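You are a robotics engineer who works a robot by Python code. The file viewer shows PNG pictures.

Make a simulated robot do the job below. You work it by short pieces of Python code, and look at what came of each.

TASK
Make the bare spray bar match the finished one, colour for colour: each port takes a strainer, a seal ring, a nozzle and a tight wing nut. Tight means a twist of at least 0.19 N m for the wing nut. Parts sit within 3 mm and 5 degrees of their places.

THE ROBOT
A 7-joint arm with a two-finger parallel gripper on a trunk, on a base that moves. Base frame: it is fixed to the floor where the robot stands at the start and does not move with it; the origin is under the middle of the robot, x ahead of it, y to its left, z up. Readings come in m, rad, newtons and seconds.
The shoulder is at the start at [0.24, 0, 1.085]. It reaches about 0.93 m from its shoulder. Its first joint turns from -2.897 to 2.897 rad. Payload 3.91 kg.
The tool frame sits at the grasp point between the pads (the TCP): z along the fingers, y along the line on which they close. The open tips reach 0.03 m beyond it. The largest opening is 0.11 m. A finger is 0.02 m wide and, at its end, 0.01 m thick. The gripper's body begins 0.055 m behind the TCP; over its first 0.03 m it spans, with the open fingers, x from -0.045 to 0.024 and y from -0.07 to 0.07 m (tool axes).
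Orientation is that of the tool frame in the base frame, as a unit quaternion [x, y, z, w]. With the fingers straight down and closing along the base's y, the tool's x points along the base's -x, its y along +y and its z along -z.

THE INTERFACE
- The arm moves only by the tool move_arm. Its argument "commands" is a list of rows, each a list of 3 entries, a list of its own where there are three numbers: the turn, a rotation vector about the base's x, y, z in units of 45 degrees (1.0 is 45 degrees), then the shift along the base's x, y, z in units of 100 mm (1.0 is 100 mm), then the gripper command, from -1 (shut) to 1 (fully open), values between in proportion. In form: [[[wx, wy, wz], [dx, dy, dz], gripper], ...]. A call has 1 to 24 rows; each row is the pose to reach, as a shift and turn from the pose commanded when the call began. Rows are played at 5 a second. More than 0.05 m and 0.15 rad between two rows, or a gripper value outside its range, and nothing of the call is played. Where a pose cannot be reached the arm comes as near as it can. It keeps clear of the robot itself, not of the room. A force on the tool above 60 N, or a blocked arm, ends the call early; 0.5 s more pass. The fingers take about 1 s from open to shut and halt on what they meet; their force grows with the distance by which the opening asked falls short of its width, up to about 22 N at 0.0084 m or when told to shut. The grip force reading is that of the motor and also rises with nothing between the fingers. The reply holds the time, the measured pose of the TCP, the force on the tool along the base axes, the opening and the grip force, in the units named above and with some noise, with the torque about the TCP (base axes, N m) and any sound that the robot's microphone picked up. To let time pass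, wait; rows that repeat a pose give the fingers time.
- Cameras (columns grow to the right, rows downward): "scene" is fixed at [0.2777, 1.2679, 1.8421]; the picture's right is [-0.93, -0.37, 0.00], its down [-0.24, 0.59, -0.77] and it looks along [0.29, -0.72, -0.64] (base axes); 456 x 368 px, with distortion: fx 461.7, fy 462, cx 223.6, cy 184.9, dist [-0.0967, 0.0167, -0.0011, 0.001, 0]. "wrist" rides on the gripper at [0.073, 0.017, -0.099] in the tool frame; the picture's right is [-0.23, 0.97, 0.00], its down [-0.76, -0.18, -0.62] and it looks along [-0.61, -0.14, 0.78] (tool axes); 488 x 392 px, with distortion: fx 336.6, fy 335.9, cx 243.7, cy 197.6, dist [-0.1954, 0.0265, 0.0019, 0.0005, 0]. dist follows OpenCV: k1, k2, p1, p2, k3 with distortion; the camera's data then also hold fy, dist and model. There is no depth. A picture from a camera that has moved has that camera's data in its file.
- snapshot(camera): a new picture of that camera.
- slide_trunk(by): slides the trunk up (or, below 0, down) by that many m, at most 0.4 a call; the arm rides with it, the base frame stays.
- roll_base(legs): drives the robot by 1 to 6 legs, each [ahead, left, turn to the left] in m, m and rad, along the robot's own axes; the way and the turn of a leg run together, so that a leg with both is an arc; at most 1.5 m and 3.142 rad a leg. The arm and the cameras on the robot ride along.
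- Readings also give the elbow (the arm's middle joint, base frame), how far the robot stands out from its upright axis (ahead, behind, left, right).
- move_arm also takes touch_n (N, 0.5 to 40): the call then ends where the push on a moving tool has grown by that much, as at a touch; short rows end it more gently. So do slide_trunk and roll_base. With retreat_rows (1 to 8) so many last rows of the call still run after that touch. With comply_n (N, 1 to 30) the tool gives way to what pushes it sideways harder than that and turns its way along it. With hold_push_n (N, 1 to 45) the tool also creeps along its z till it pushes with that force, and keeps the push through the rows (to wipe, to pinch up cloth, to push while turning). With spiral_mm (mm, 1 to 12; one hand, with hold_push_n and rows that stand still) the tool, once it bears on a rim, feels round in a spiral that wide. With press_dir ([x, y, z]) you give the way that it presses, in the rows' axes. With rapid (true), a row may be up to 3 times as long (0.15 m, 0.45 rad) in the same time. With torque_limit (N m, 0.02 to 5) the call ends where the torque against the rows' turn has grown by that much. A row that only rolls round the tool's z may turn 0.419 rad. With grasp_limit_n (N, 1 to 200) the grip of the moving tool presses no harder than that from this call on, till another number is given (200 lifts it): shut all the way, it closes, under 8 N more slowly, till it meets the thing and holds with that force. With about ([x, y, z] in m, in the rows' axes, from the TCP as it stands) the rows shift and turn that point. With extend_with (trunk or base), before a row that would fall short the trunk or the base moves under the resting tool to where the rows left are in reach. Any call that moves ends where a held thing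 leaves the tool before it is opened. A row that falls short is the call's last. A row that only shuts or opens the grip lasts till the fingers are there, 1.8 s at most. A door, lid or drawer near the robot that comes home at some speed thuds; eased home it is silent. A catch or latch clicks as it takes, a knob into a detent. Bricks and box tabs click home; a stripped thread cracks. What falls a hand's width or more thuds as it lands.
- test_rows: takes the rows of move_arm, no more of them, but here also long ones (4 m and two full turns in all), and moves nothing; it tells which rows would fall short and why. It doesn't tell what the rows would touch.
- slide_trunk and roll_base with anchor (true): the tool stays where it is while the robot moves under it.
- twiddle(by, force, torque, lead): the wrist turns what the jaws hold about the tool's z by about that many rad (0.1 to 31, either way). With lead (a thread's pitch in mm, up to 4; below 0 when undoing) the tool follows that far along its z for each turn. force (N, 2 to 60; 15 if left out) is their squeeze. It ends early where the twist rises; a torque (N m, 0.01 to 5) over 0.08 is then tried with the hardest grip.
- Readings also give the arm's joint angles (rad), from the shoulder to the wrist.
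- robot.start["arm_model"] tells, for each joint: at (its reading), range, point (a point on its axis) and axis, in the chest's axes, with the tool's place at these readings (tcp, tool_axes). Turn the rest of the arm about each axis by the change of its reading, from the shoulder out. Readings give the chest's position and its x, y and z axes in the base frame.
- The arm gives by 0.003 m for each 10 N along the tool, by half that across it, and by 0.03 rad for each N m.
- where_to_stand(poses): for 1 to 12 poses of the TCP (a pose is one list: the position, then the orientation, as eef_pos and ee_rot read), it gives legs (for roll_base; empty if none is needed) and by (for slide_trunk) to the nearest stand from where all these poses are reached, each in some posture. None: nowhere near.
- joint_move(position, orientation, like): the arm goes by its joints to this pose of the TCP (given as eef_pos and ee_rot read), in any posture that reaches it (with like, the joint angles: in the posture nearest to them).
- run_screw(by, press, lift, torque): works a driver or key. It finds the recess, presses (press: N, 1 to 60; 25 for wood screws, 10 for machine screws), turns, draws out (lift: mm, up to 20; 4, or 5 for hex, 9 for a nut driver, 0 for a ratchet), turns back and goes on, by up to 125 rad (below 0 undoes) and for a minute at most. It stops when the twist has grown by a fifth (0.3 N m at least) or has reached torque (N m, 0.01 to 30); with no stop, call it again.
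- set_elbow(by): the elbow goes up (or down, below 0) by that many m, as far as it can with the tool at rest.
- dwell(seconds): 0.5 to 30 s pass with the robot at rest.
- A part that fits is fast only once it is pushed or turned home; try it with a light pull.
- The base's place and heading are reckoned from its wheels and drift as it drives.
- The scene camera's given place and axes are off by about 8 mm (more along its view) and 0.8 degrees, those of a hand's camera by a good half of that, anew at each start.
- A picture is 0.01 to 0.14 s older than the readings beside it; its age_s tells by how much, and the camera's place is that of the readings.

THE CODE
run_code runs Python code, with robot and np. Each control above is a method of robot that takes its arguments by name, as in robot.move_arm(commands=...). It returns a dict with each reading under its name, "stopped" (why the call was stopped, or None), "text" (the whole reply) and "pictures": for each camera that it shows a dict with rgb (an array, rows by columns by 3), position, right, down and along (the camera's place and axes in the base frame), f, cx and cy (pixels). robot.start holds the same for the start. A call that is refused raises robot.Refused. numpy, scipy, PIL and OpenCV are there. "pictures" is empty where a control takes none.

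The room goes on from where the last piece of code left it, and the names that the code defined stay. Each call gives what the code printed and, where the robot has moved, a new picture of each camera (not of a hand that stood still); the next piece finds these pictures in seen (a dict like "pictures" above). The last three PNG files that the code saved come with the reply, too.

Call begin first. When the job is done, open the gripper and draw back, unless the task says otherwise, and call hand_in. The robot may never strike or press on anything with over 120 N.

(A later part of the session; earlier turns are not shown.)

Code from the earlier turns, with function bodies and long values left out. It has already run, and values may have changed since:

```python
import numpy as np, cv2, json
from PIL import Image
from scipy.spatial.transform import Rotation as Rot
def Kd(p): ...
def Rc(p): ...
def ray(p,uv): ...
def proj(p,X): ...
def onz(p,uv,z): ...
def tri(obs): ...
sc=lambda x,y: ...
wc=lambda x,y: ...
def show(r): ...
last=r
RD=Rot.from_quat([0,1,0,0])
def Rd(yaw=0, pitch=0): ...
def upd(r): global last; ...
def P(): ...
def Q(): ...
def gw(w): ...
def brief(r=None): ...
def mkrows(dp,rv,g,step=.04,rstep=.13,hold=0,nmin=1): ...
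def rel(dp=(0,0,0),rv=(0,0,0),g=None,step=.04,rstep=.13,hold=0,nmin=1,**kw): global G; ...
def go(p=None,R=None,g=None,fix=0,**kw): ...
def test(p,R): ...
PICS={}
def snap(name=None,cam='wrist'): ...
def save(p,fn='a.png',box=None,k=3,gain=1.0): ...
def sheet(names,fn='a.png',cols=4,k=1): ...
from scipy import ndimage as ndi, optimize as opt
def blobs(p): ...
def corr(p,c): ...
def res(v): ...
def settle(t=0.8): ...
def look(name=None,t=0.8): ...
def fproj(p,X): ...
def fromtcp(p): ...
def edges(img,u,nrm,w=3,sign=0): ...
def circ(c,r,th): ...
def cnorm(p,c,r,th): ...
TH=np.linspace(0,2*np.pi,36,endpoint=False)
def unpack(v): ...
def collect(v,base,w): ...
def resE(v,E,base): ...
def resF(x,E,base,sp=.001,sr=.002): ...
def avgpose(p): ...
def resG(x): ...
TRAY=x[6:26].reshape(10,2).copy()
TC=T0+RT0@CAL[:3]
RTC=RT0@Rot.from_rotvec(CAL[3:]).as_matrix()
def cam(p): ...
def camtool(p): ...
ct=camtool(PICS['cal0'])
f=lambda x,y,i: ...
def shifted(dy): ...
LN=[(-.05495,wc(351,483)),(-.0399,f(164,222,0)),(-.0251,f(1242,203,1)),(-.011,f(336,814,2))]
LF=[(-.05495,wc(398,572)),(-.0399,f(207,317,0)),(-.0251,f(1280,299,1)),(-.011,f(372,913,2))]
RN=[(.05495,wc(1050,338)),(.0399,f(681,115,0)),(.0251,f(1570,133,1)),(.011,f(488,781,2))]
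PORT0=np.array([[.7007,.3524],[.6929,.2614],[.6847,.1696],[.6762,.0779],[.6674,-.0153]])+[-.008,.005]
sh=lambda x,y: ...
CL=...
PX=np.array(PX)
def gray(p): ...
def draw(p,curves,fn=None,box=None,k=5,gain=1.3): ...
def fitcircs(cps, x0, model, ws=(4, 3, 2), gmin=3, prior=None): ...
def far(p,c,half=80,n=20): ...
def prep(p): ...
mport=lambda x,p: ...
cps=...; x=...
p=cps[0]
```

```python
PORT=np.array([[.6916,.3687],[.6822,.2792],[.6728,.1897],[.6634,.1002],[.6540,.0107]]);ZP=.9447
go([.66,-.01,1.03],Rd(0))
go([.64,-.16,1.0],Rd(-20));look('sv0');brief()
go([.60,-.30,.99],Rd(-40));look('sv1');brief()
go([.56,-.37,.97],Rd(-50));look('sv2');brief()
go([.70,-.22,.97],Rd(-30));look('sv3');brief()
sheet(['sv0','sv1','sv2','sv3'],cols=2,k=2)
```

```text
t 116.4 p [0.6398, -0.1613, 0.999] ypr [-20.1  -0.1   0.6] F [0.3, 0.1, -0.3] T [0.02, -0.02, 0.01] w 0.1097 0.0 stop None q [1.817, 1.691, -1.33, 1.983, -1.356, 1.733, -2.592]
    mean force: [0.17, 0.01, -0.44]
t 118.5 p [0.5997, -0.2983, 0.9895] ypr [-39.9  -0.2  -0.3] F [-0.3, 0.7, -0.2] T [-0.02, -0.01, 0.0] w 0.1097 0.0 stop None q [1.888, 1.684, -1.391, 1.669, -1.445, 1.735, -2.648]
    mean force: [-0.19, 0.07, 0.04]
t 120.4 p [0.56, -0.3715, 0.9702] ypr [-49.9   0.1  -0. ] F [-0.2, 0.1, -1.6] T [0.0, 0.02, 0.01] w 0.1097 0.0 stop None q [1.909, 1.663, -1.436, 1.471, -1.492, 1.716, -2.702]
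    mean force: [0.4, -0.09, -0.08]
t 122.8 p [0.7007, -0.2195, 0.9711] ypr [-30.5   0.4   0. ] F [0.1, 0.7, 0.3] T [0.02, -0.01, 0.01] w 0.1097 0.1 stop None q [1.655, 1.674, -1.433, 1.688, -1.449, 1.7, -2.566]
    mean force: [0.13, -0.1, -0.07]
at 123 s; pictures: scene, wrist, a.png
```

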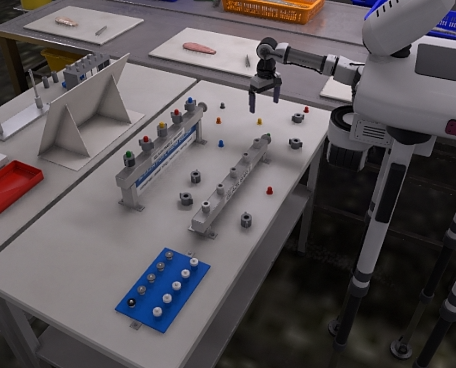

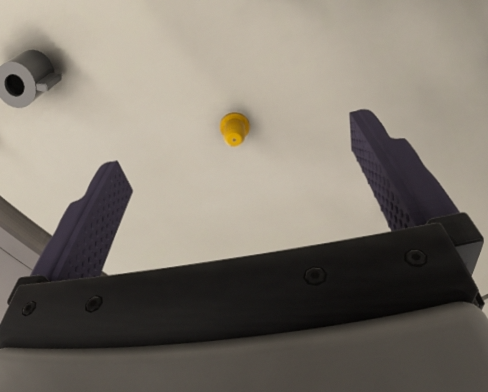

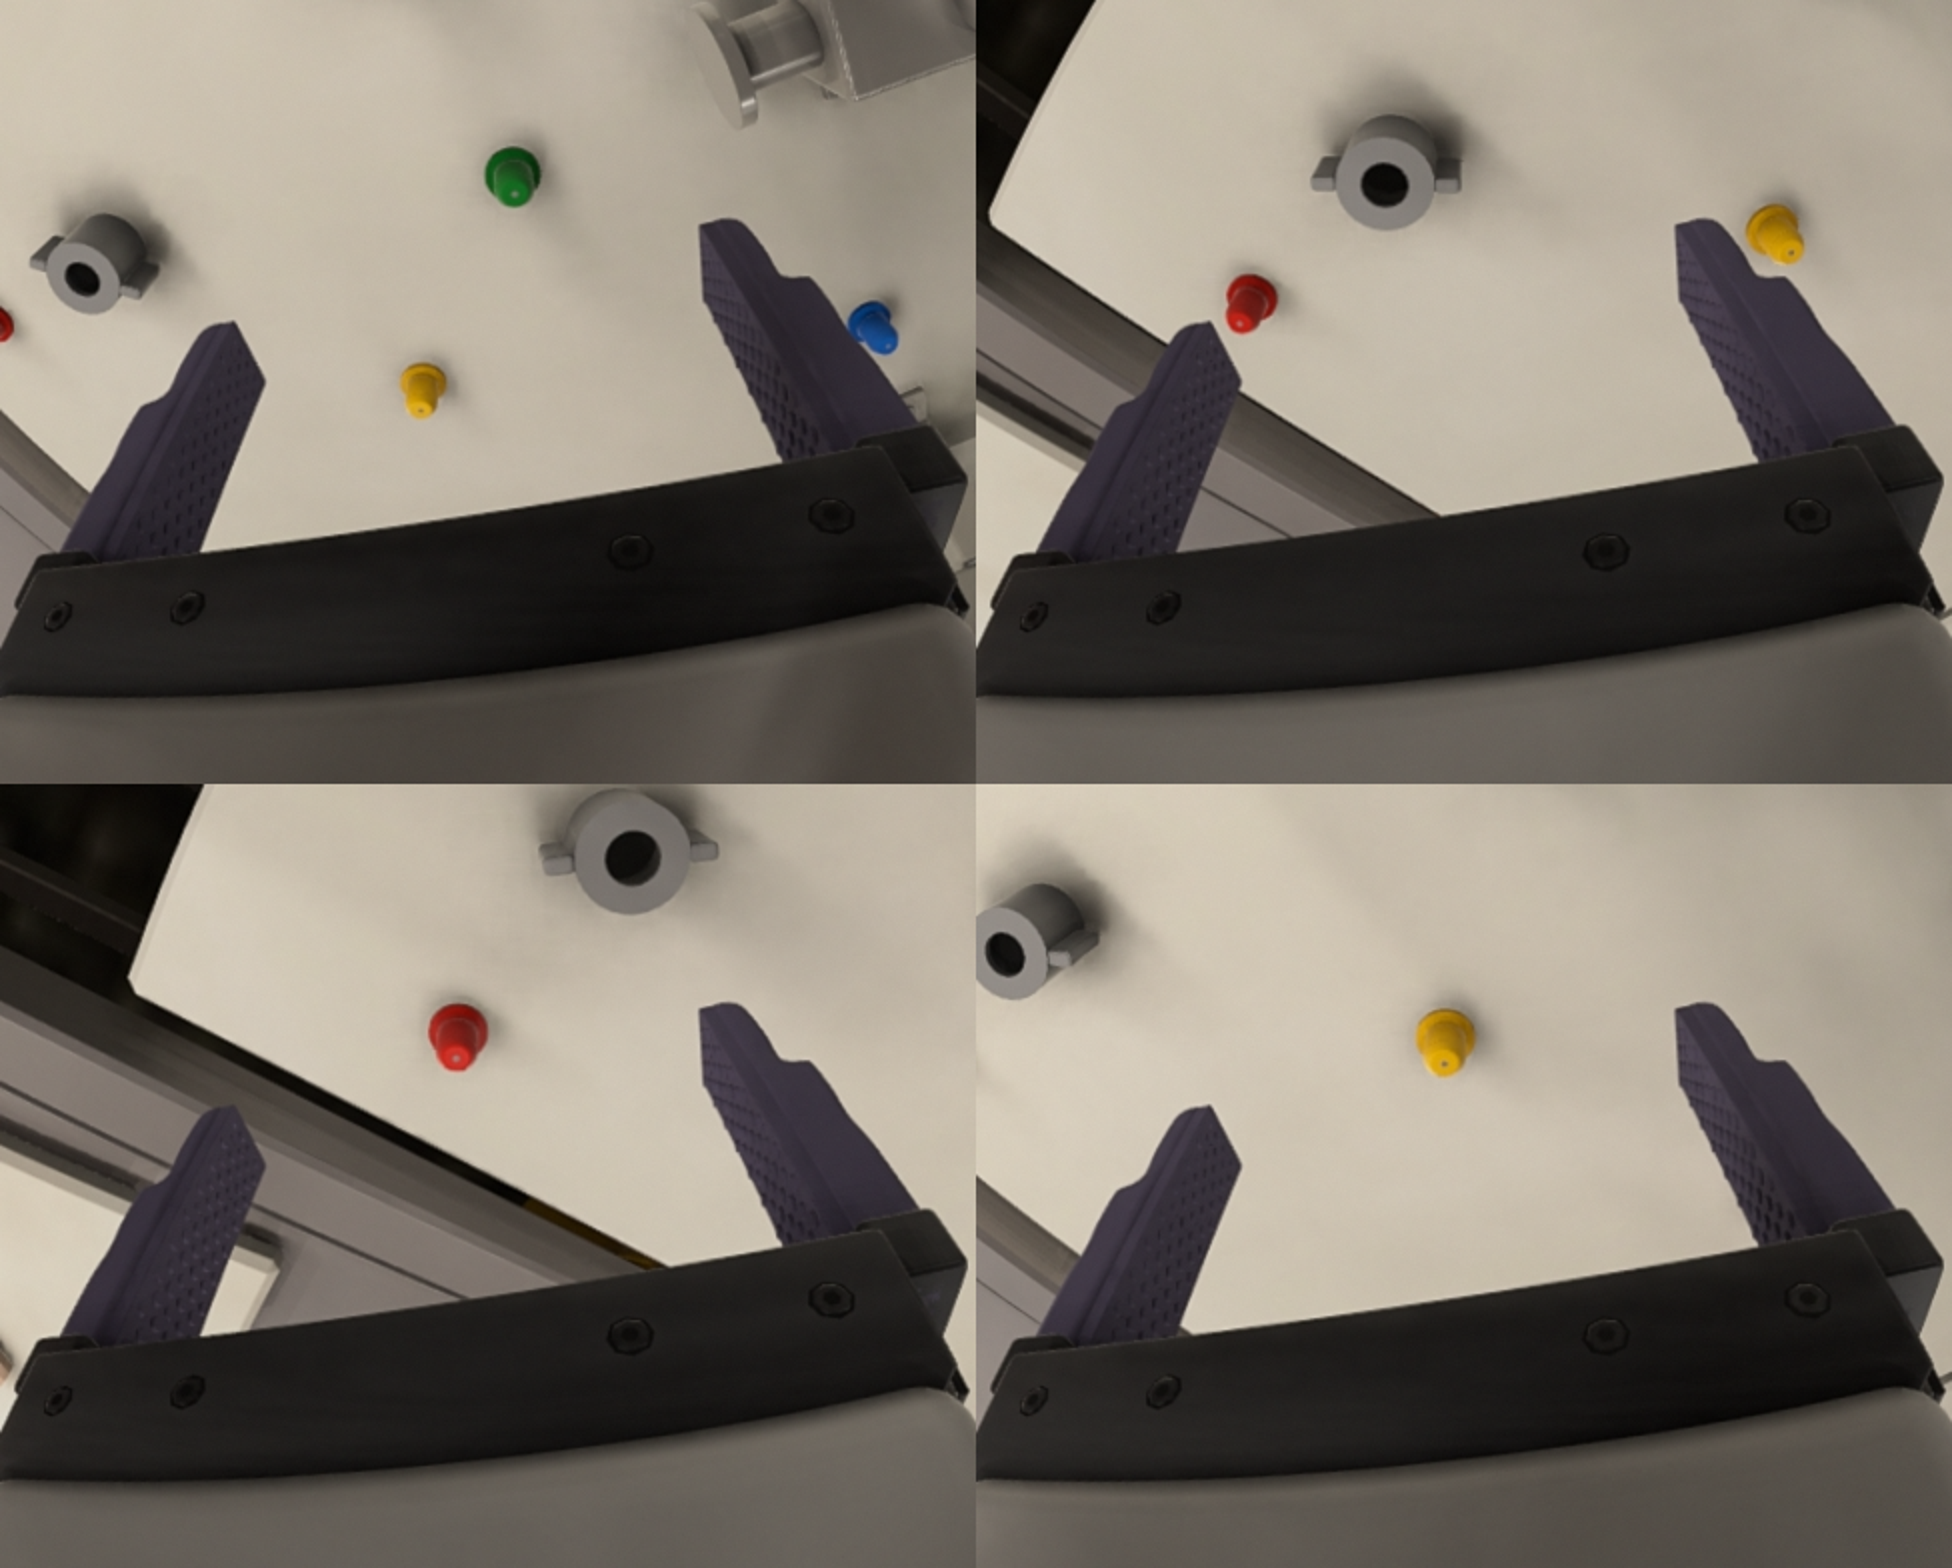

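```python
s2=lambda x,y:((x%976+.5)/2-.5,(y%784+.5)/2-.5)
c_=lambda n:cam(PICS[n])
print('yellow tip',tri([(c_('sv0'),s2(421,410)),(c_('sv1'),s2(1791,253)),(c_('sv3'),s2(1444,1063))]))
print('red tip',tri([(c_('sv1'),s2(1240,323)),(c_('sv2'),s2(456,1058))]))
print('green tip',onz(c_('sv0'),s2(514,194),.876),'blue',onz(c_('sv0'),s2(887,346),.876))
X,e=tri([(c_('sv0'),s2(82,278)),(c_('sv1'),s2(1384,184)),(c_('sv2'),s2(632,858)),(c_('sv3'),s2(1005,954))]);print('nutE',X,e)
mnut=lambda x,p:[(x[:3],x[3],TH,1,p['g']),(x[:3],x[4],far(p,x,60),1,p['g']),([x[0],x[1],x[5]],x[4],far(p,x,40)+np.pi,1,p['g'])]
cps=[prep(PICS[n]) for n in ['sv0','sv1','sv2','sv3']]
x,m,n=fitcircs(cps,[*X,.008,.018,.85],mnut);print(x,m,n)
p=cps[1];ims=[draw(p,[fproj(p,circ(x,x[3],TH)),fproj(p,circ(x,x[4],TH)),fproj(p,circ([x[0],x[1],x[5]],x[4],TH))],None,(150,40,260,130),8)]
print('wing ends',onz(c_('sv1'),s2(1312,183),x[2]-.002),onz(c_('sv1'),s2(1461,184),x[2]-.002))
p=prep(PICS['sv3']);Y,_=tri([(c_('sv0'),s2(421,410)),(c_('sv1'),s2(1791,253)),(c_('sv3'),s2(1444,1063))])
ims.append(draw(p,[fproj(p,circ([Y[0],Y[1],.85],.0105,TH)),fproj(p,circ([Y[0],Y[1],.854],.0105,TH)),fproj(p,circ([Y[0],Y[1],.854],.007,TH)),fproj(p,circ([Y[0],Y[1],.872],.007,TH))],None,(208,105,263,150),16))
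Image.fromarray(np.hstack(ims)).save('a.png')
go([.70,-.15,1.04],Rd(-20));go([.68,.2,1.05],Rd(-6));go([*TRAY[0],1.03],Rd(-6),g=gw(.036));go([*TRAY[0],.945],Rd(-6));look('s');brief()
```

```text
yellow tip (array([ 0.7218, -0.2402,  0.8726]), [0.00020858476457049082, 0.0003603556379279584, 0.0001714428810113828])
red tip (array([ 0.5707, -0.4036,  0.8638]), [9.484036517958103e-05, 9.484036517929684e-05])
green tip [ 0.6569 -0.1513  0.876 ] blue [ 0.8043 -0.0446  0.876 ]
nutE [ 0.5847 -0.3136  0.876 ] [0.0005121890181524657, 0.0008649525230235596, 0.00047258988040825567, 0.000358277737472164]
[ 0.5844 -0.3137  0.8765  0.0081  0.0172  0.8487] 0.36952917484466874 283
wing ends [ 0.5642 -0.3277  0.8745] [ 0.6059 -0.2974  0.8745]
!! go: None [ 0.0004 -0.0006  0.0031]
!! go: None [-0.0027  0.0015  0.0006]
t 130.0 p [0.6609, 0.5312, 0.9449] ypr [-6.1  0.1  0.3] F [0.4, 0.1, -0.1] T [-0.03, 0.03, 0.03] w 0.0356 0.1 stop None q [0.061, 1.792, -1.583, 1.826, -1.358, 1.497, -1.283]
    mean force: [0.19, 0.23, -0.09]
at 130 s; pictures: scene, wrist, a.png
```

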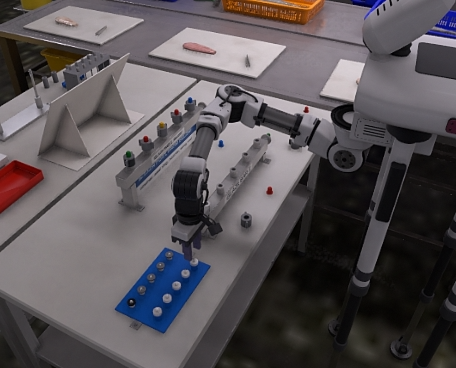

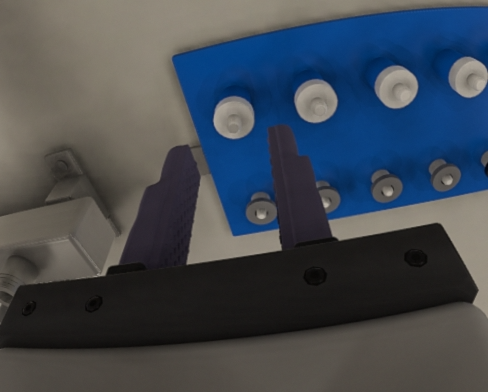

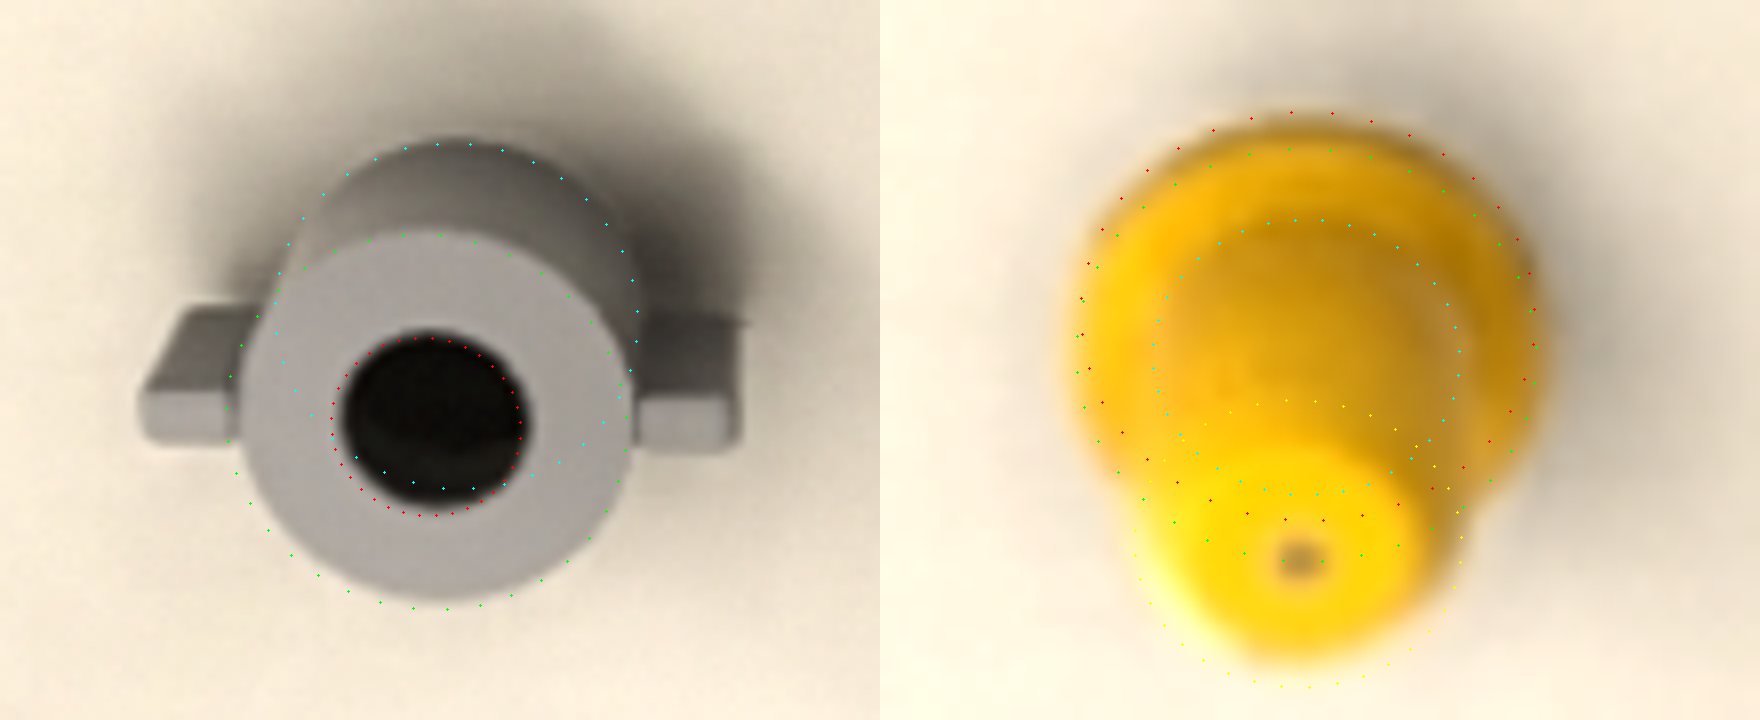

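```python
def prep(p):
    q=cam(p);q['g']=gray(p);q['ch']=[p['rgb'][...,i].astype(float) for i in range(3)]
    q['R']=Rot.from_matrix(Rc(q)@RTC.T);q['T']=q['position']-q['R'].apply(TC);return q
def axis_at(p,z,off=(0,0),zt=.03): # where the point (off,zt) of the tool is, carried along the vertical
    return (p['T']+p['R'].apply([off[0],off[1],zt]))
def sil(p,c,r,z0,z1,sg,img,gap=10):
    return [([c[0],c[1],z1],r,far(p,c,90-gap,20),sg,img),([c[0],c[1],z0],r,far(p,c,90-gap,20)+np.pi,sg,img)]
ZS0,ZS1=.8778,.8858
def fit_strainer_tray(p,xy):
    return fitcircs([p],xy,lambda x,p:sil(p,x,.011,ZS0,ZS1,-1,p['ch'][0]),ws=(6,3,2),gmin=8)
def roterr(p,R): return (R*p['R'].inv()).as_rotvec()
def align(fit,xy,R,z,tol=.0003,n=4,off=(0,0),zt=.03,name=None):
    for i in range(n):
        p=prep(look(name,.6));x,m,k=fit(p,xy);xy=x[:2]
        rv=roterr(p,R);d=np.r_[xy,0]-(p['T']+R.apply([off[0],off[1],zt]));d[2]=z-p['T'][2]
        dn=np.r_[xy,0]-(p['T']+p['R'].apply([off[0],off[1],zt]))
        print(' obj',x,'fit %.2f/%d'%(m,k),'d mm',np.round(d*1000,2),'rot deg',np.round(np.degrees(rv),2))
        if m>.35 or k<12: print('BAD FIT');return p,x,False
        if np.linalg.norm(dn[:2])<tol and np.linalg.norm(rv[:2])<.006 and abs(d[2])<.002: return p,x,True
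        if i<n-1: rel(d,rv*(np.linalg.norm(rv)>.004))
    return p,x,np.linalg.norm(dn[:2])<2*tol
p,x,ok=align(fit_strainer_tray,TRAY[0],Rd(-6),.935,n=5)
draw(p,[fproj(p,circ(c,r,th)) for c,r,th,_,_ in sil(p,x,.011,ZS0,ZS1,0,0)],'a.png',(160,60,320,200),6);
```

```text
obj [0.658  0.5325] fit 0.08/40 d mm [ -2.86   1.44 -10.24] rot deg [-0.29 -0.15  0.05]
 obj [0.6574 0.5333] fit 0.05/40 d mm [-0.16  0.09  1.06] rot deg [0.05 0.04 0.11]
at 132 s; pictures: scene, wrist, a.png
```

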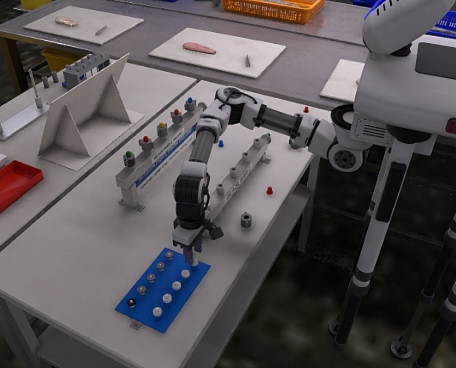

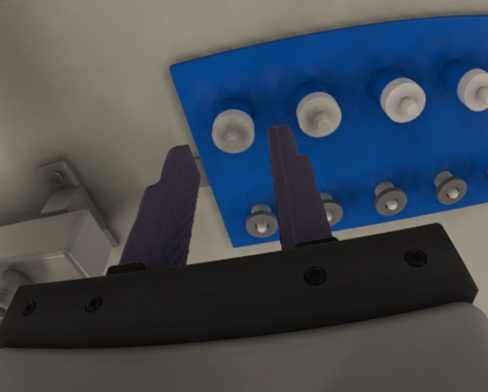

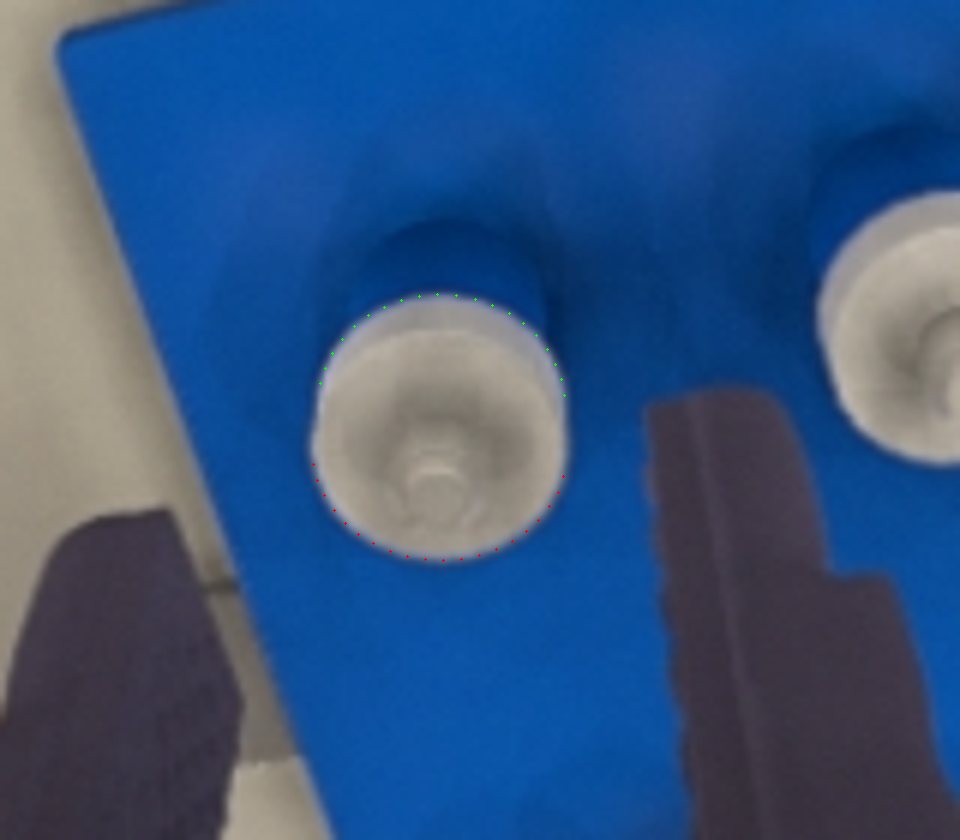

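```python
rel([0,0,.9095-p['T'][2]],step=.005,touch_n=4);brief()
p=prep(look('s0open'));x,m,k=fit_strainer_tray(p,x);print(x,m,k,'in tool',p['R'].inv().apply([*x,ZS0]-p['T']))
rel(g=-1,hold=3,grasp_limit_n=12);brief()
p1=prep(look('s0shut'));brief()
rel([0,0,.045],step=.004);brief()
p2=prep(look('s0up'));brief()
sheet([PICS[n]['rgb'][60:260,150:330] for n in ['s0open','s0shut','s0up']],cols=3,k=3.6)
```

```text
t 133.2 p [0.6575, 0.532, 0.9101] ypr [-6.1 -0.1 -0.1] F [0.5, 0.1, -0.7] T [0.01, 0.0, -0.01] w 0.0356 0.1 stop None q [0.047, 1.754, -1.642, 1.838, -1.412, 1.459, -1.264]
    joints allow a turn about the tool's z of: [4.363, -1.745]
[0.6579 0.5331] 0.07941663788679035 40 in tool [0.0005 0.0007 0.032 ]
t 136.0 p [0.6575, 0.532, 0.9105] ypr [-6.1 -0.1  0. ] F [-0.3, 0.9, -0.9] T [-0.01, -0.01, -0.03] w 0.0212 10.6 stop None q [0.047, 1.754, -1.641, 1.838, -1.412, 1.457, -1.264]
    mean force: [0.08, -0.04, 0.15] | joints allow a turn about the tool's z of: [4.363, -1.745]
t 136.8 p [0.6575, 0.532, 0.9105] ypr [-6.1 -0.1  0. ] F [0.4, 0.8, 0.0] T [-0.01, -0.01, 0.0] w 0.0212 10.4 stop None q [0.047, 1.754, -1.641, 1.838, -1.412, 1.457, -1.264]
    mean force: [0.02, 0.1, 0.19]
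t 139.6 p [0.6566, 0.5332, 0.9538] ypr [-6.1 -0.  -0.1] F [-0.9, -0.8, -0.8] T [0.05, 0.0, -0.01] w 0.0212 10.5 stop None q [0.051, 1.808, -1.569, 1.82, -1.34, 1.517, -1.278]
    joints allow a turn about the tool's z of: [4.363, -1.745]
t 140.4 p [0.6567, 0.5333, 0.9537] ypr [-6.1 -0.1  0. ] F [-0.6, 0.2, -0.3] T [0.01, 0.04, 0.02] w 0.0212 10.6 stop None q [0.051, 1.808, -1.571, 1.82, -1.34, 1.517, -1.278]
    mean force: [0.03, -0.17, -0.1]
at 140 s; pictures: scene, wrist, a.png
```

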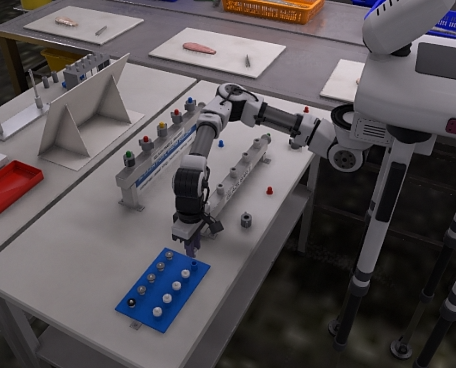

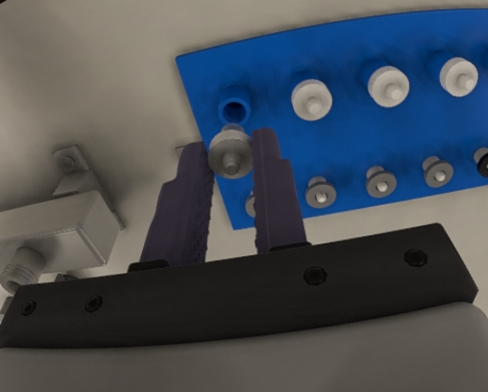

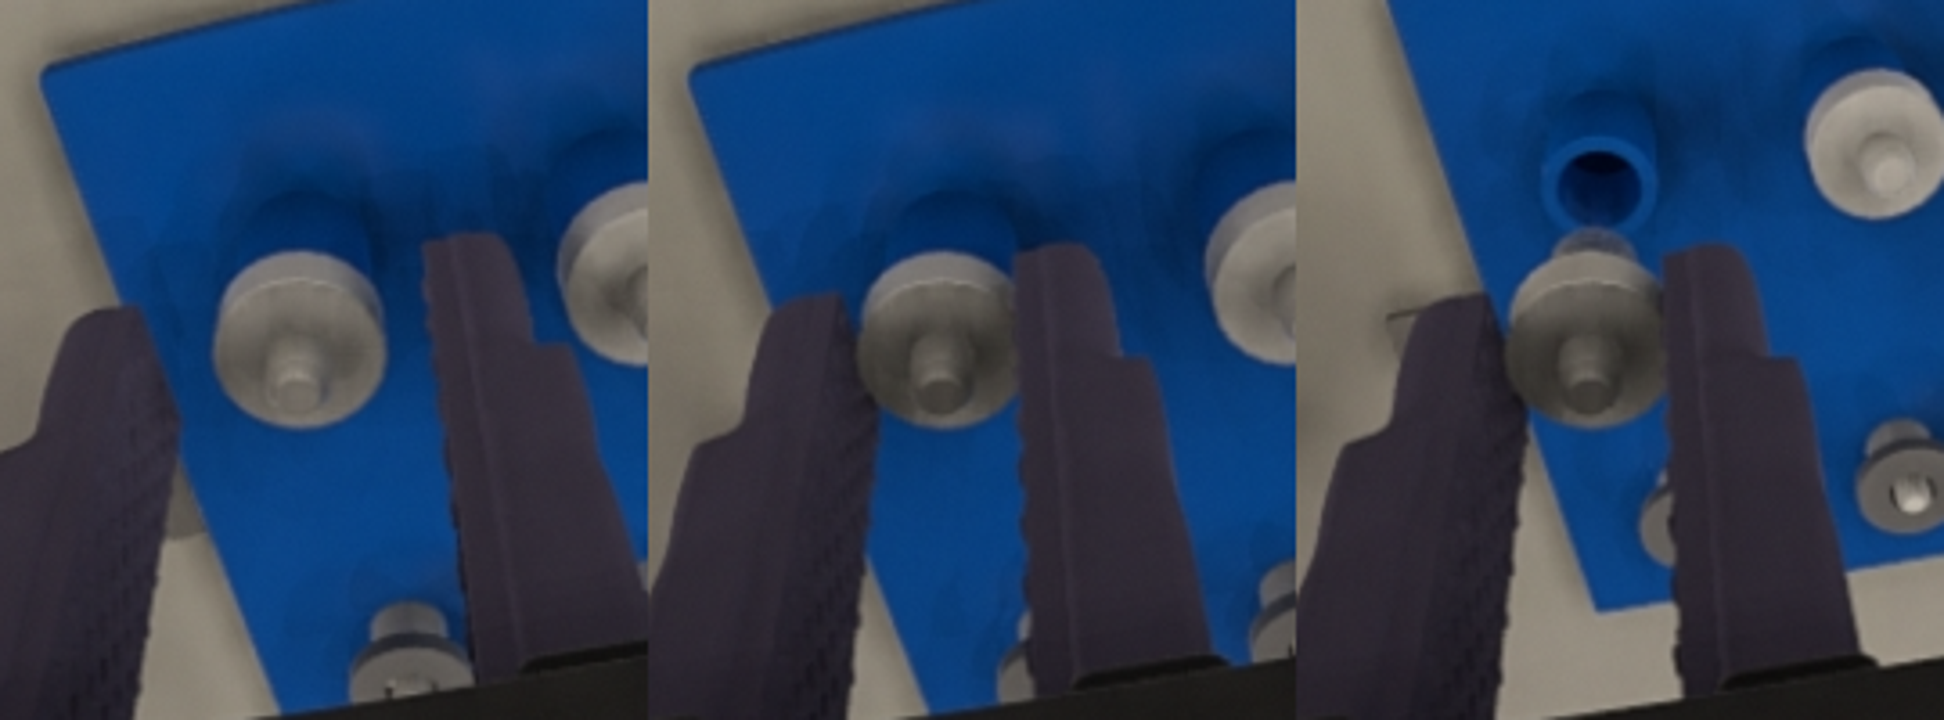

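```python
def inhand(p):
    q=dict(p);q['position']=RD.apply(TC);q['right'],q['down'],q['along']=(RD.as_matrix()@RTC).T;return q
h=inhand(p2)
mh=lambda x,p:[([x[0],x[1],x[2]+.008],.011,far(p,x,55,20),-1,p['ch'][0]),([x[0],x[1],x[2]],.011,far(p,x,50,20)+np.pi,-1,p['ch'][0])]
x,m,k=fitcircs([h],[0,0,-.032],mh,prior=lambda x:np.array([(x[2]+.032)*1000]));print(x,m,k)
cur=[fproj(h,circ(c,r,TH)) for c,r,_,_,_ in mh(x,h)]+[fproj(h,circ([x[0],x[1],x[2]-L],.006,TH)) for L in (.02,)]+[fproj(h,circ([x[0],x[1],x[2]+.008+.013],.002,TH))]
im1=draw(h,cur,None,(190,110,270,190),11)
go([*TRAY[0],1.03],Rd(-6));go([*PORT[0],1.03],Rd(-6));settle();go([*PORT[0],1.02],Rd(-6));p=prep(look('x'));brief()
im2=draw(p,[fproj(p,circ([*PORT[0],ZP],.0069,TH))],None,(180,75,290,185),8)
Image.fromarray(np.hstack([im1,im2])).save('a.png')
```

```text
[-0.0005 -0.     -0.0321] 0.07427072338129058 40
t 144.9 p [0.6922, 0.3699, 1.0194] ypr [-6.  -0.2 -0.1] F [-1.1, 0.0, 0.0] T [0.03, -0.03, -0.03] w 0.0212 10.2 stop None q [0.531, 1.834, -1.347, 2.054, -1.237, 1.641, -1.477]
    mean force: [0.15, 0.11, -0.09]
at 145 s; pictures: scene, wrist, a.png
```

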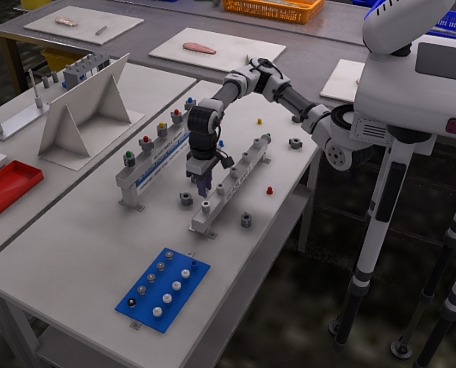

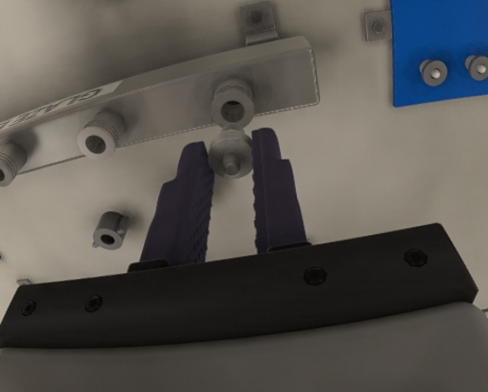

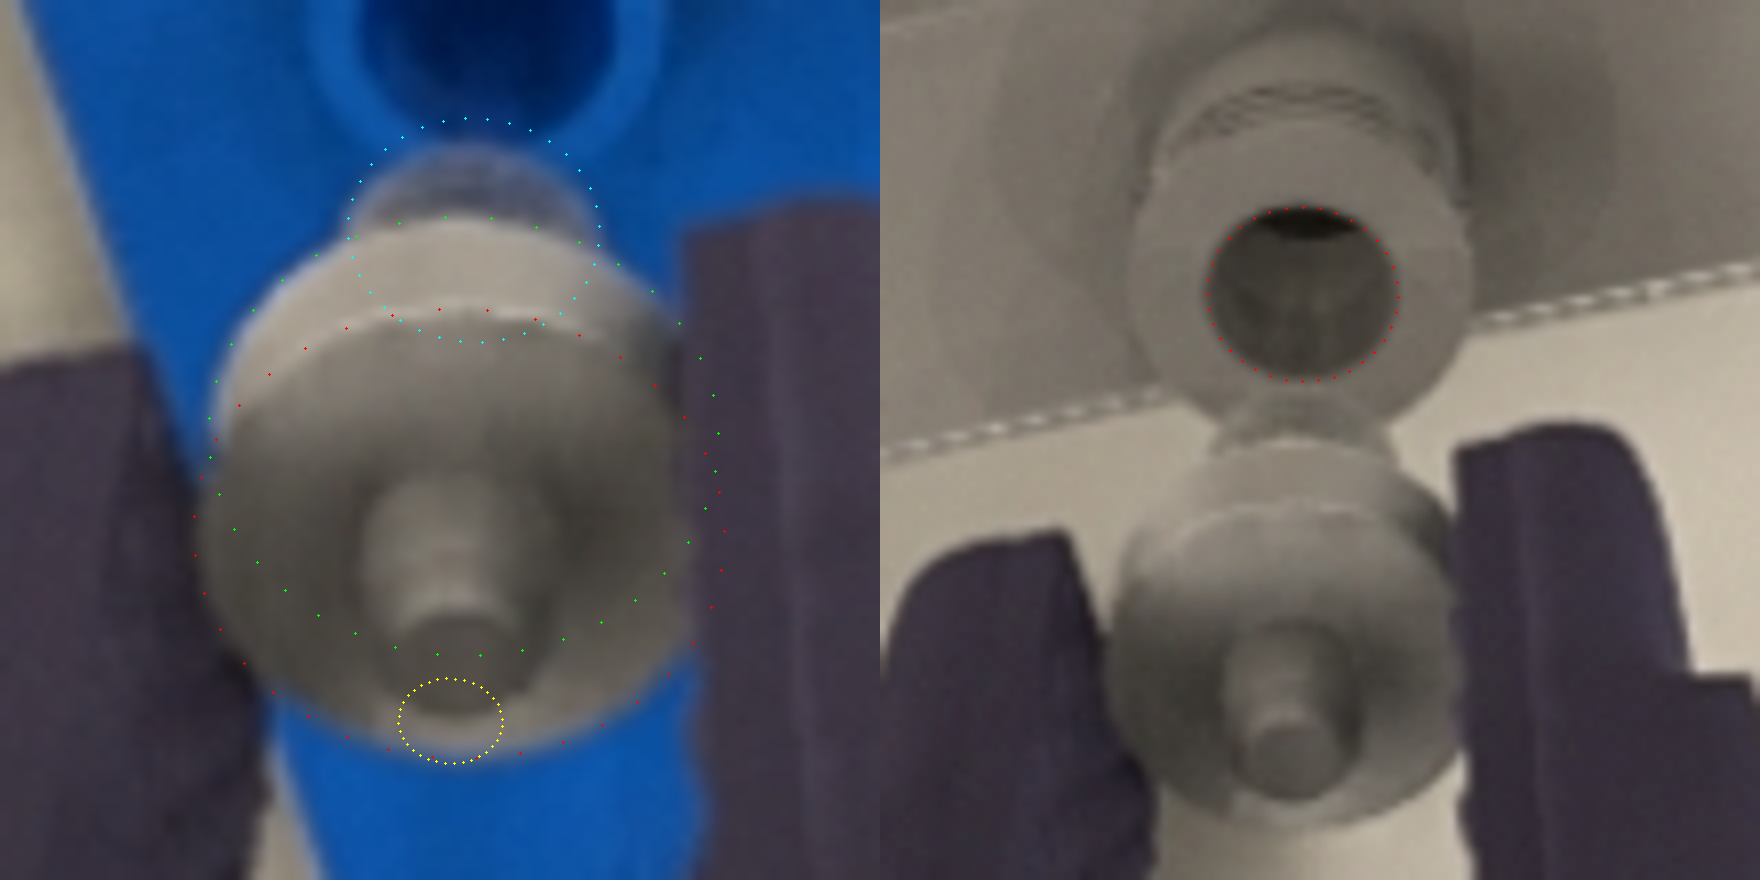

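```python
def fit_port(p,xy,half=75):
    return fitcircs([p],xy,lambda x,p:[([x[0],x[1],ZP],.00685,far(p,x,half,30)+np.pi,1,p['g'])],ws=(5,3,2),gmin=4)
HO=(.0005,0)
p,x,ok=align(fit_port,PORT[0],Rd(-6),1.006,off=HO,zt=.05,tol=.00025,n=5)
draw(p,[fproj(p,circ([*x,ZP],.00685,TH))],'a.png',(180,75,290,185),8)
print(ok)
if ok:
    rel([0,0,(ZP+.032-.002)-p['T'][2]],step=.002,touch_n=3);brief();look('x');brief()
    save(PICS['x'],'b.png',(150,60,330,220),5,1.3)
```

```text
obj [0.6914 0.3687] fit 0.11/30 d mm [ -0.95  -0.47 -13.35] rot deg [ 0.11  0.24 -0.05]
 obj [0.6916 0.3689] fit 0.07/30 d mm [-0.25 -0.23 -0.93] rot deg [-0.15 -0.43 -0.08]
 obj [0.6921 0.3694] fit 0.04/30 d mm [ 0.22 -0.3  -0.15] rot deg [0.04 0.25 0.44]
 obj [0.6919 0.3694] fit 0.05/30 d mm [ 0.22 -0.31  0.11] rot deg [0.05 0.34 0.02]
 obj [0.6912 0.3687] fit 0.08/30 d mm [-0.53  0.75  0.18] rot deg [-0.23 -0.31  0.05]
False
at 150 s; pictures: scene, wrist, a.png
```

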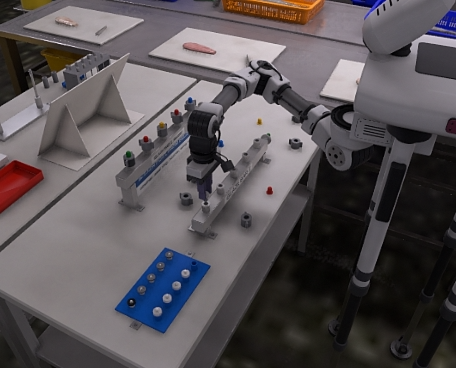

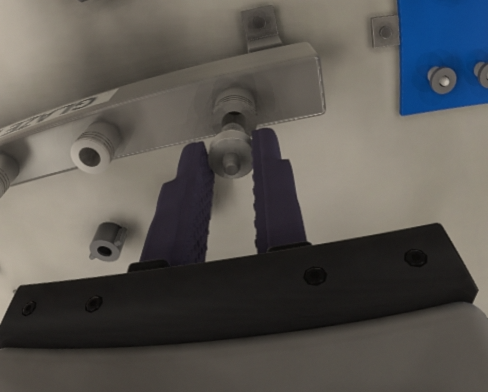

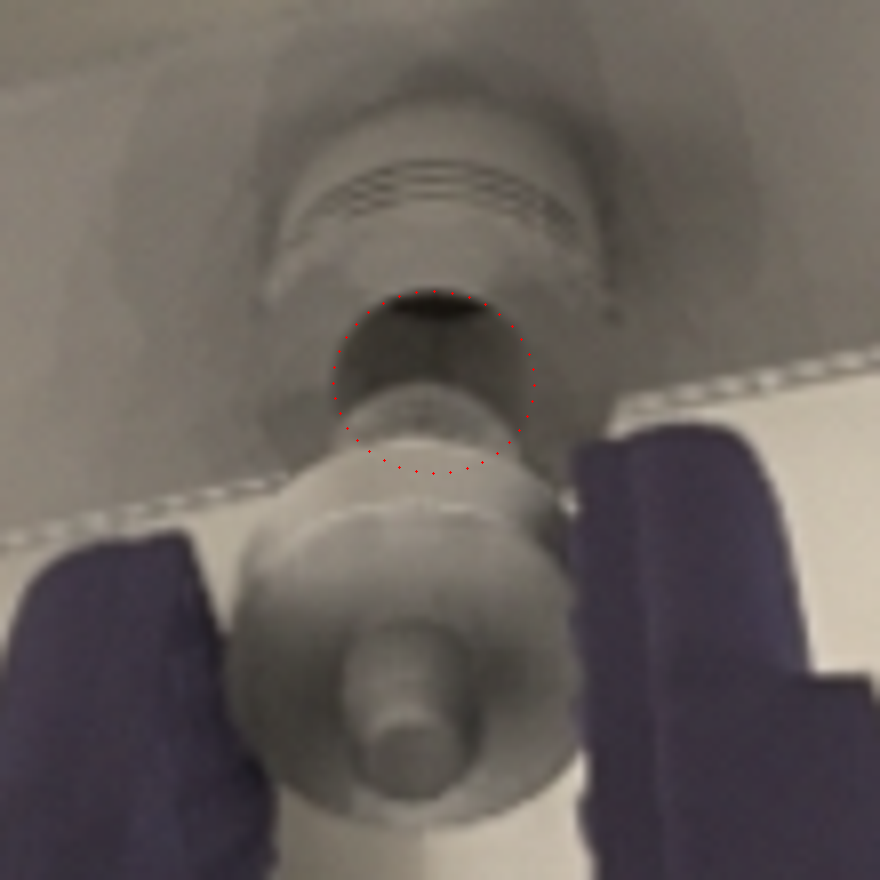

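```python
def meas():
    p=prep(look(None,.6));x,m,k=fit_port(p,PORT[0]);dn=np.r_[x,0]-(p['T']+p['R'].apply([HO[0],HO[1],.05]))
    print('dn',np.round(dn[:2]*1000,2),'rot',np.round(np.degrees(roterr(p,Rd(-6))),2),'px',np.round(fproj(p,[*x,ZP])[0],2),last['eef_pos'],np.round(p['T'],4),last['joint angles'])
meas();meas()
for d in [(.0003,0,0)]*4+[(-.0003,0,0)]*4+[(0,0,.002)]*3+[(0,0,-.002)]*3:
    rel(d);print(np.array(d)*1000,end=' ');meas()
```

```text
dn [-0.27  0.58] rot [-0.22 -0.31  0.05] px [233.78 122.47] [0.6922, 0.3682, 1.006] [0.6922 0.3679 1.0058] [0.538, 1.813, -1.372, 2.066, -1.257, 1.621, -1.478]
dn [-0.27  0.61] rot [-0.22 -0.31  0.05] px [233.82 122.46] [0.6922, 0.3682, 1.006] [0.6922 0.3679 1.0058] [0.538, 1.813, -1.372, 2.066, -1.257, 1.621, -1.478]
[0.3 0.  0. ] dn [-0.27  0.6 ] rot [-0.22 -0.31  0.05] px [233.82 122.47] [0.6922, 0.3682, 1.006] [0.6922 0.3679 1.0058] [0.538, 1.813, -1.372, 2.066, -1.257, 1.621, -1.478]
[0.3 0.  0. ] dn [-0.27  0.58] rot [-0.22 -0.31  0.05] px [233.78 122.48] [0.6922, 0.3682, 1.006] [0.6922 0.3679 1.0058] [0.538, 1.813, -1.372, 2.066, -1.257, 1.621, -1.478]
[0.3 0.  0. ] dn [-1.28  0.27] rot [-0.22 -0.34  0.03] px [232.61 121.26] [0.6934, 0.3692, 1.0048] [0.6932 0.3688 1.0056] [0.536, 1.813, -1.374, 2.063, -1.257, 1.621, -1.48]
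[0.3 0.  0. ] dn [-1.3   0.29] rot [-0.22 -0.34  0.03] px [232.64 121.22] [0.6934, 0.3692, 1.0048] [0.6932 0.3688 1.0056] [0.536, 1.813, -1.374, 2.063, -1.257, 1.621, -1.48]
[-0.3  0.   0. ] dn [-1.29  0.27] rot [-0.22 -0.34  0.03] px [232.61 121.24] [0.6934, 0.3692, 1.0048] [0.6932 0.3688 1.0056] [0.536, 1.813, -1.374, 2.063, -1.257, 1.621, -1.48]
[-0.3  0.   0. ] dn [-1.29  0.26] rot [-0.22 -0.34  0.03] px [232.59 121.26] [0.6934, 0.3692, 1.0048] [0.6932 0.3688 1.0056] [0.536, 1.813, -1.374, 2.063, -1.257, 1.621, -1.48]
[-0.3  0.   0. ] dn [-0.72  0.44] rot [-0.22 -0.34  0.03] px [233.28 121.65] [0.6929, 0.3691, 1.0053] [0.6927 0.3687 1.0061] [0.536, 1.813, -1.372, 2.065, -1.257, 1.621, -1.478]
[-0.3  0.   0. ] dn [0.47 0.67] rot [-0.22 -0.31  0.05] px [234.41 122.84] [0.6917, 0.3664, 1.0061] [0.6918 0.367  1.0068] [0.538, 1.813, -1.37, 2.068, -1.255, 1.621, -1.477]
[0. 0. 2.] dn [ 0.33 -0.03] rot [-0.25 -0.33  0.02] px [233.15 122.44] [0.6913, 0.3679, 1.0068] [0.6915 0.3682 1.0075] [0.534, 1.815, -1.368, 2.065, -1.251, 1.625, -1.475]
[0. 0. 2.] dn [ 0.56 -0.12] rot [-0.27 -0.34  0.06] px [233.2  121.33] [0.6914, 0.3681, 1.0098] [0.6912 0.3686 1.0095] [0.534, 1.817, -1.365, 2.065, -1.25, 1.627, -1.477]
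[0. 0. 2.] dn [ 0.81 -0.23] rot [-0.18 -0.35  0.08] px [233.3  119.71] [0.6909, 0.3687, 1.0125] [0.6907 0.3685 1.0121] [0.534, 1.82, -1.361, 2.061, -1.246, 1.628, -1.477]
[ 0.  0. -2.] dn [ 0.58 -0.16] rot [-0.2  -0.27 -0.01] px [233.18 120.95] [0.6911, 0.3677, 1.0093] [0.6913 0.3688 1.01  ] [0.534, 1.819, -1.363, 2.063, -1.248, 1.627, -1.477]
[ 0.  0. -2.] dn [ 0.87 -0.28] rot [-0.25 -0.34  0.04] px [233.11 122.54] [0.6903, 0.3691, 1.0084] [0.6912 0.369  1.0086] [0.534, 1.815, -1.368, 2.065, -1.251, 1.623, -1.475]
[ 0.  0. -2.] dn [ 0.92 -0.34] rot [-0.21 -0.29  0.03] px [232.96 124.12] [0.6908, 0.368, 1.0068] [0.6917 0.3685 1.0067] [0.534, 1.813, -1.372, 2.068, -1.257, 1.621, -1.475]
at 166 s; pictures: scene, wrist
```

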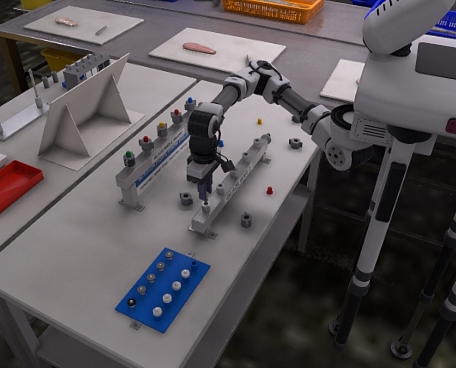

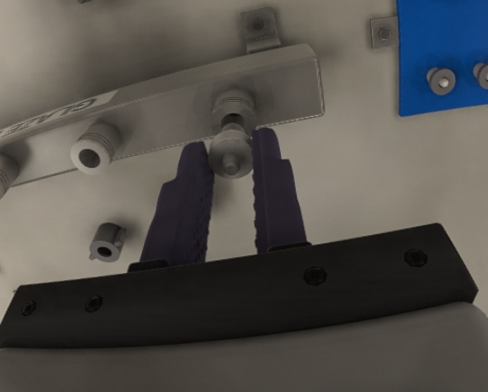

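```python
rel([.0006,-.0002,-.006],step=.002,touch_n=3);brief();meas()
rel([0,0,(ZP+.032-.002)-P()[2]],step=.002,touch_n=3);brief();look('x');brief()
save(PICS['x'],'b.png',(150,60,330,220),5,1.3)
```

```text
t 166.8 p [0.6919, 0.3683, 0.9998] ypr [-6.1  0.2  0.2] F [-0.6, 0.6, -0.5] T [0.01, 0.0, 0.0] w 0.0212 10.6 stop None q [0.538, 1.806, -1.382, 2.072, -1.267, 1.614, -1.477]
    joints allow a turn about the tool's z of: [4.538, -1.571]
dn [-0.41  0.78] rot [-0.21 -0.33  0.03] px [233.85 126.97] [0.6918, 0.3683, 0.9999] [0.6921 0.3681 0.9999] [0.538, 1.806, -1.382, 2.072, -1.267, 1.614, -1.477]
t 170.6 p [0.6916, 0.3679, 0.9777] ypr [-6.1  0.2  0.2] F [0.6, 0.1, 0.3] T [-0.02, -0.01, 0.02] w 0.0212 10.9 stop stopped in row 13: the force on the tool changed by as much as was asked; the commanded pose now lies on the row's line, as far along as the tool got q [0.536, 1.78, -1.428, 2.091, -1.311, 1.585, -1.468]
    joints allow a turn about the tool's z of: [4.538, -1.571] | stopped in row 13: the force on the tool changed by as much as was asked; the commanded pose now lies on the row's line, as far along as the tool got
t 171.4 p [0.6916, 0.368, 0.9777] ypr [-6.1  0.2  0.2] F [0.4, 0.2, -1.1] T [0.0, 0.0, -0.04] w 0.0212 10.1 stop None q [0.536, 1.78, -1.428, 2.091, -1.311, 1.585, -1.468]
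    mean force: [-0.15, -0.01, 0.12]
at 171 s; pictures: scene, wrist, b.png
```

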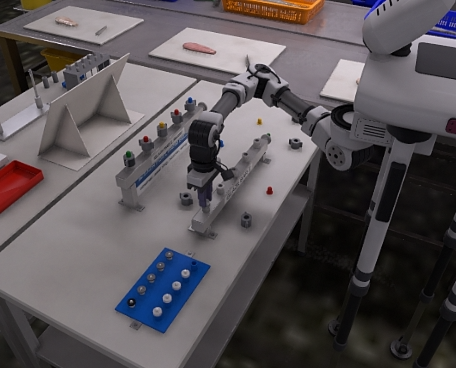

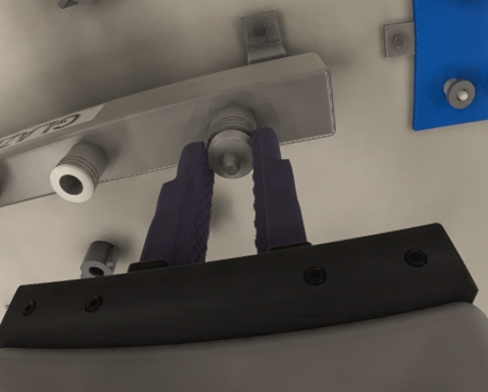

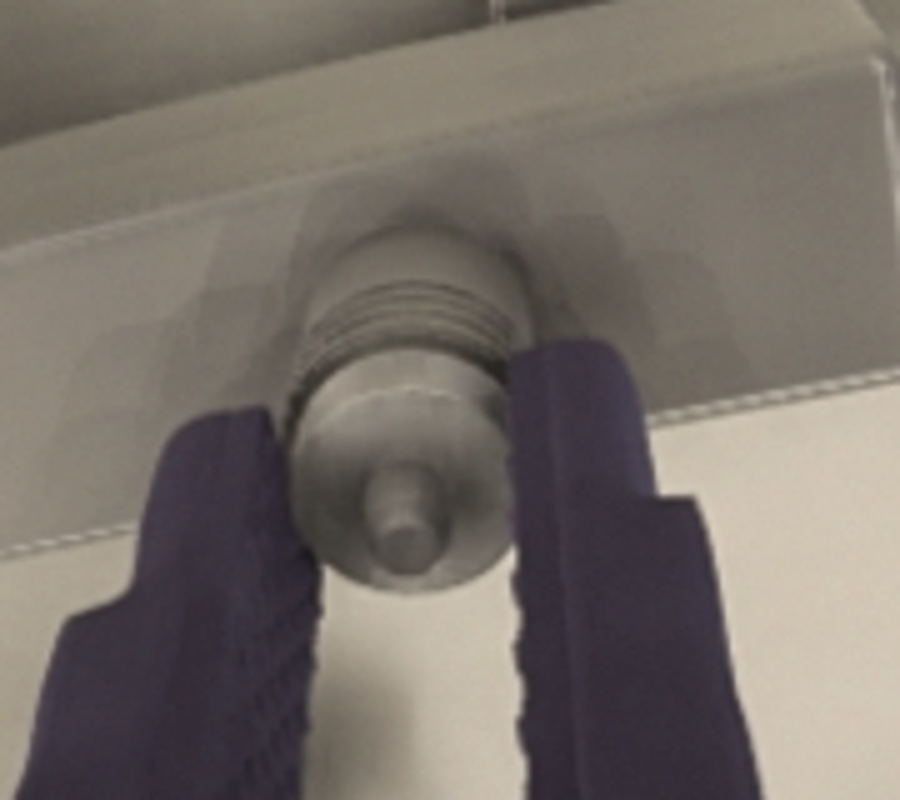

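```python
rel(g=gw(.036),hold=2);look('a');rel([0,0,.03],step=.006);p=prep(look('b'));brief()
cur=[fproj(p,circ([*PORT[0],z],r,TH)) for z,r in [(ZP,.011),(ZP+.008,.011),(ZP+.0175,.0023)]]
Image.fromarray(np.hstack([draw(PICS['a'],[],None,(180,85,290,195),8),draw(p,cur,None,(180,65,290,175),8)])).save('a.png')
```

```text
t 175.3 p [0.6911, 0.3679, 1.0084] ypr [-6.1  0.2  0.2] F [0.0, -0.6, -0.1] T [0.01, 0.01, 0.02] w 0.0361 0.1 stop None q [0.536, 1.815, -1.368, 2.065, -1.253, 1.625, -1.477]
    mean force: [-0.1, 0.25, -0.15]
at 175 s; pictures: scene, wrist, a.png
```

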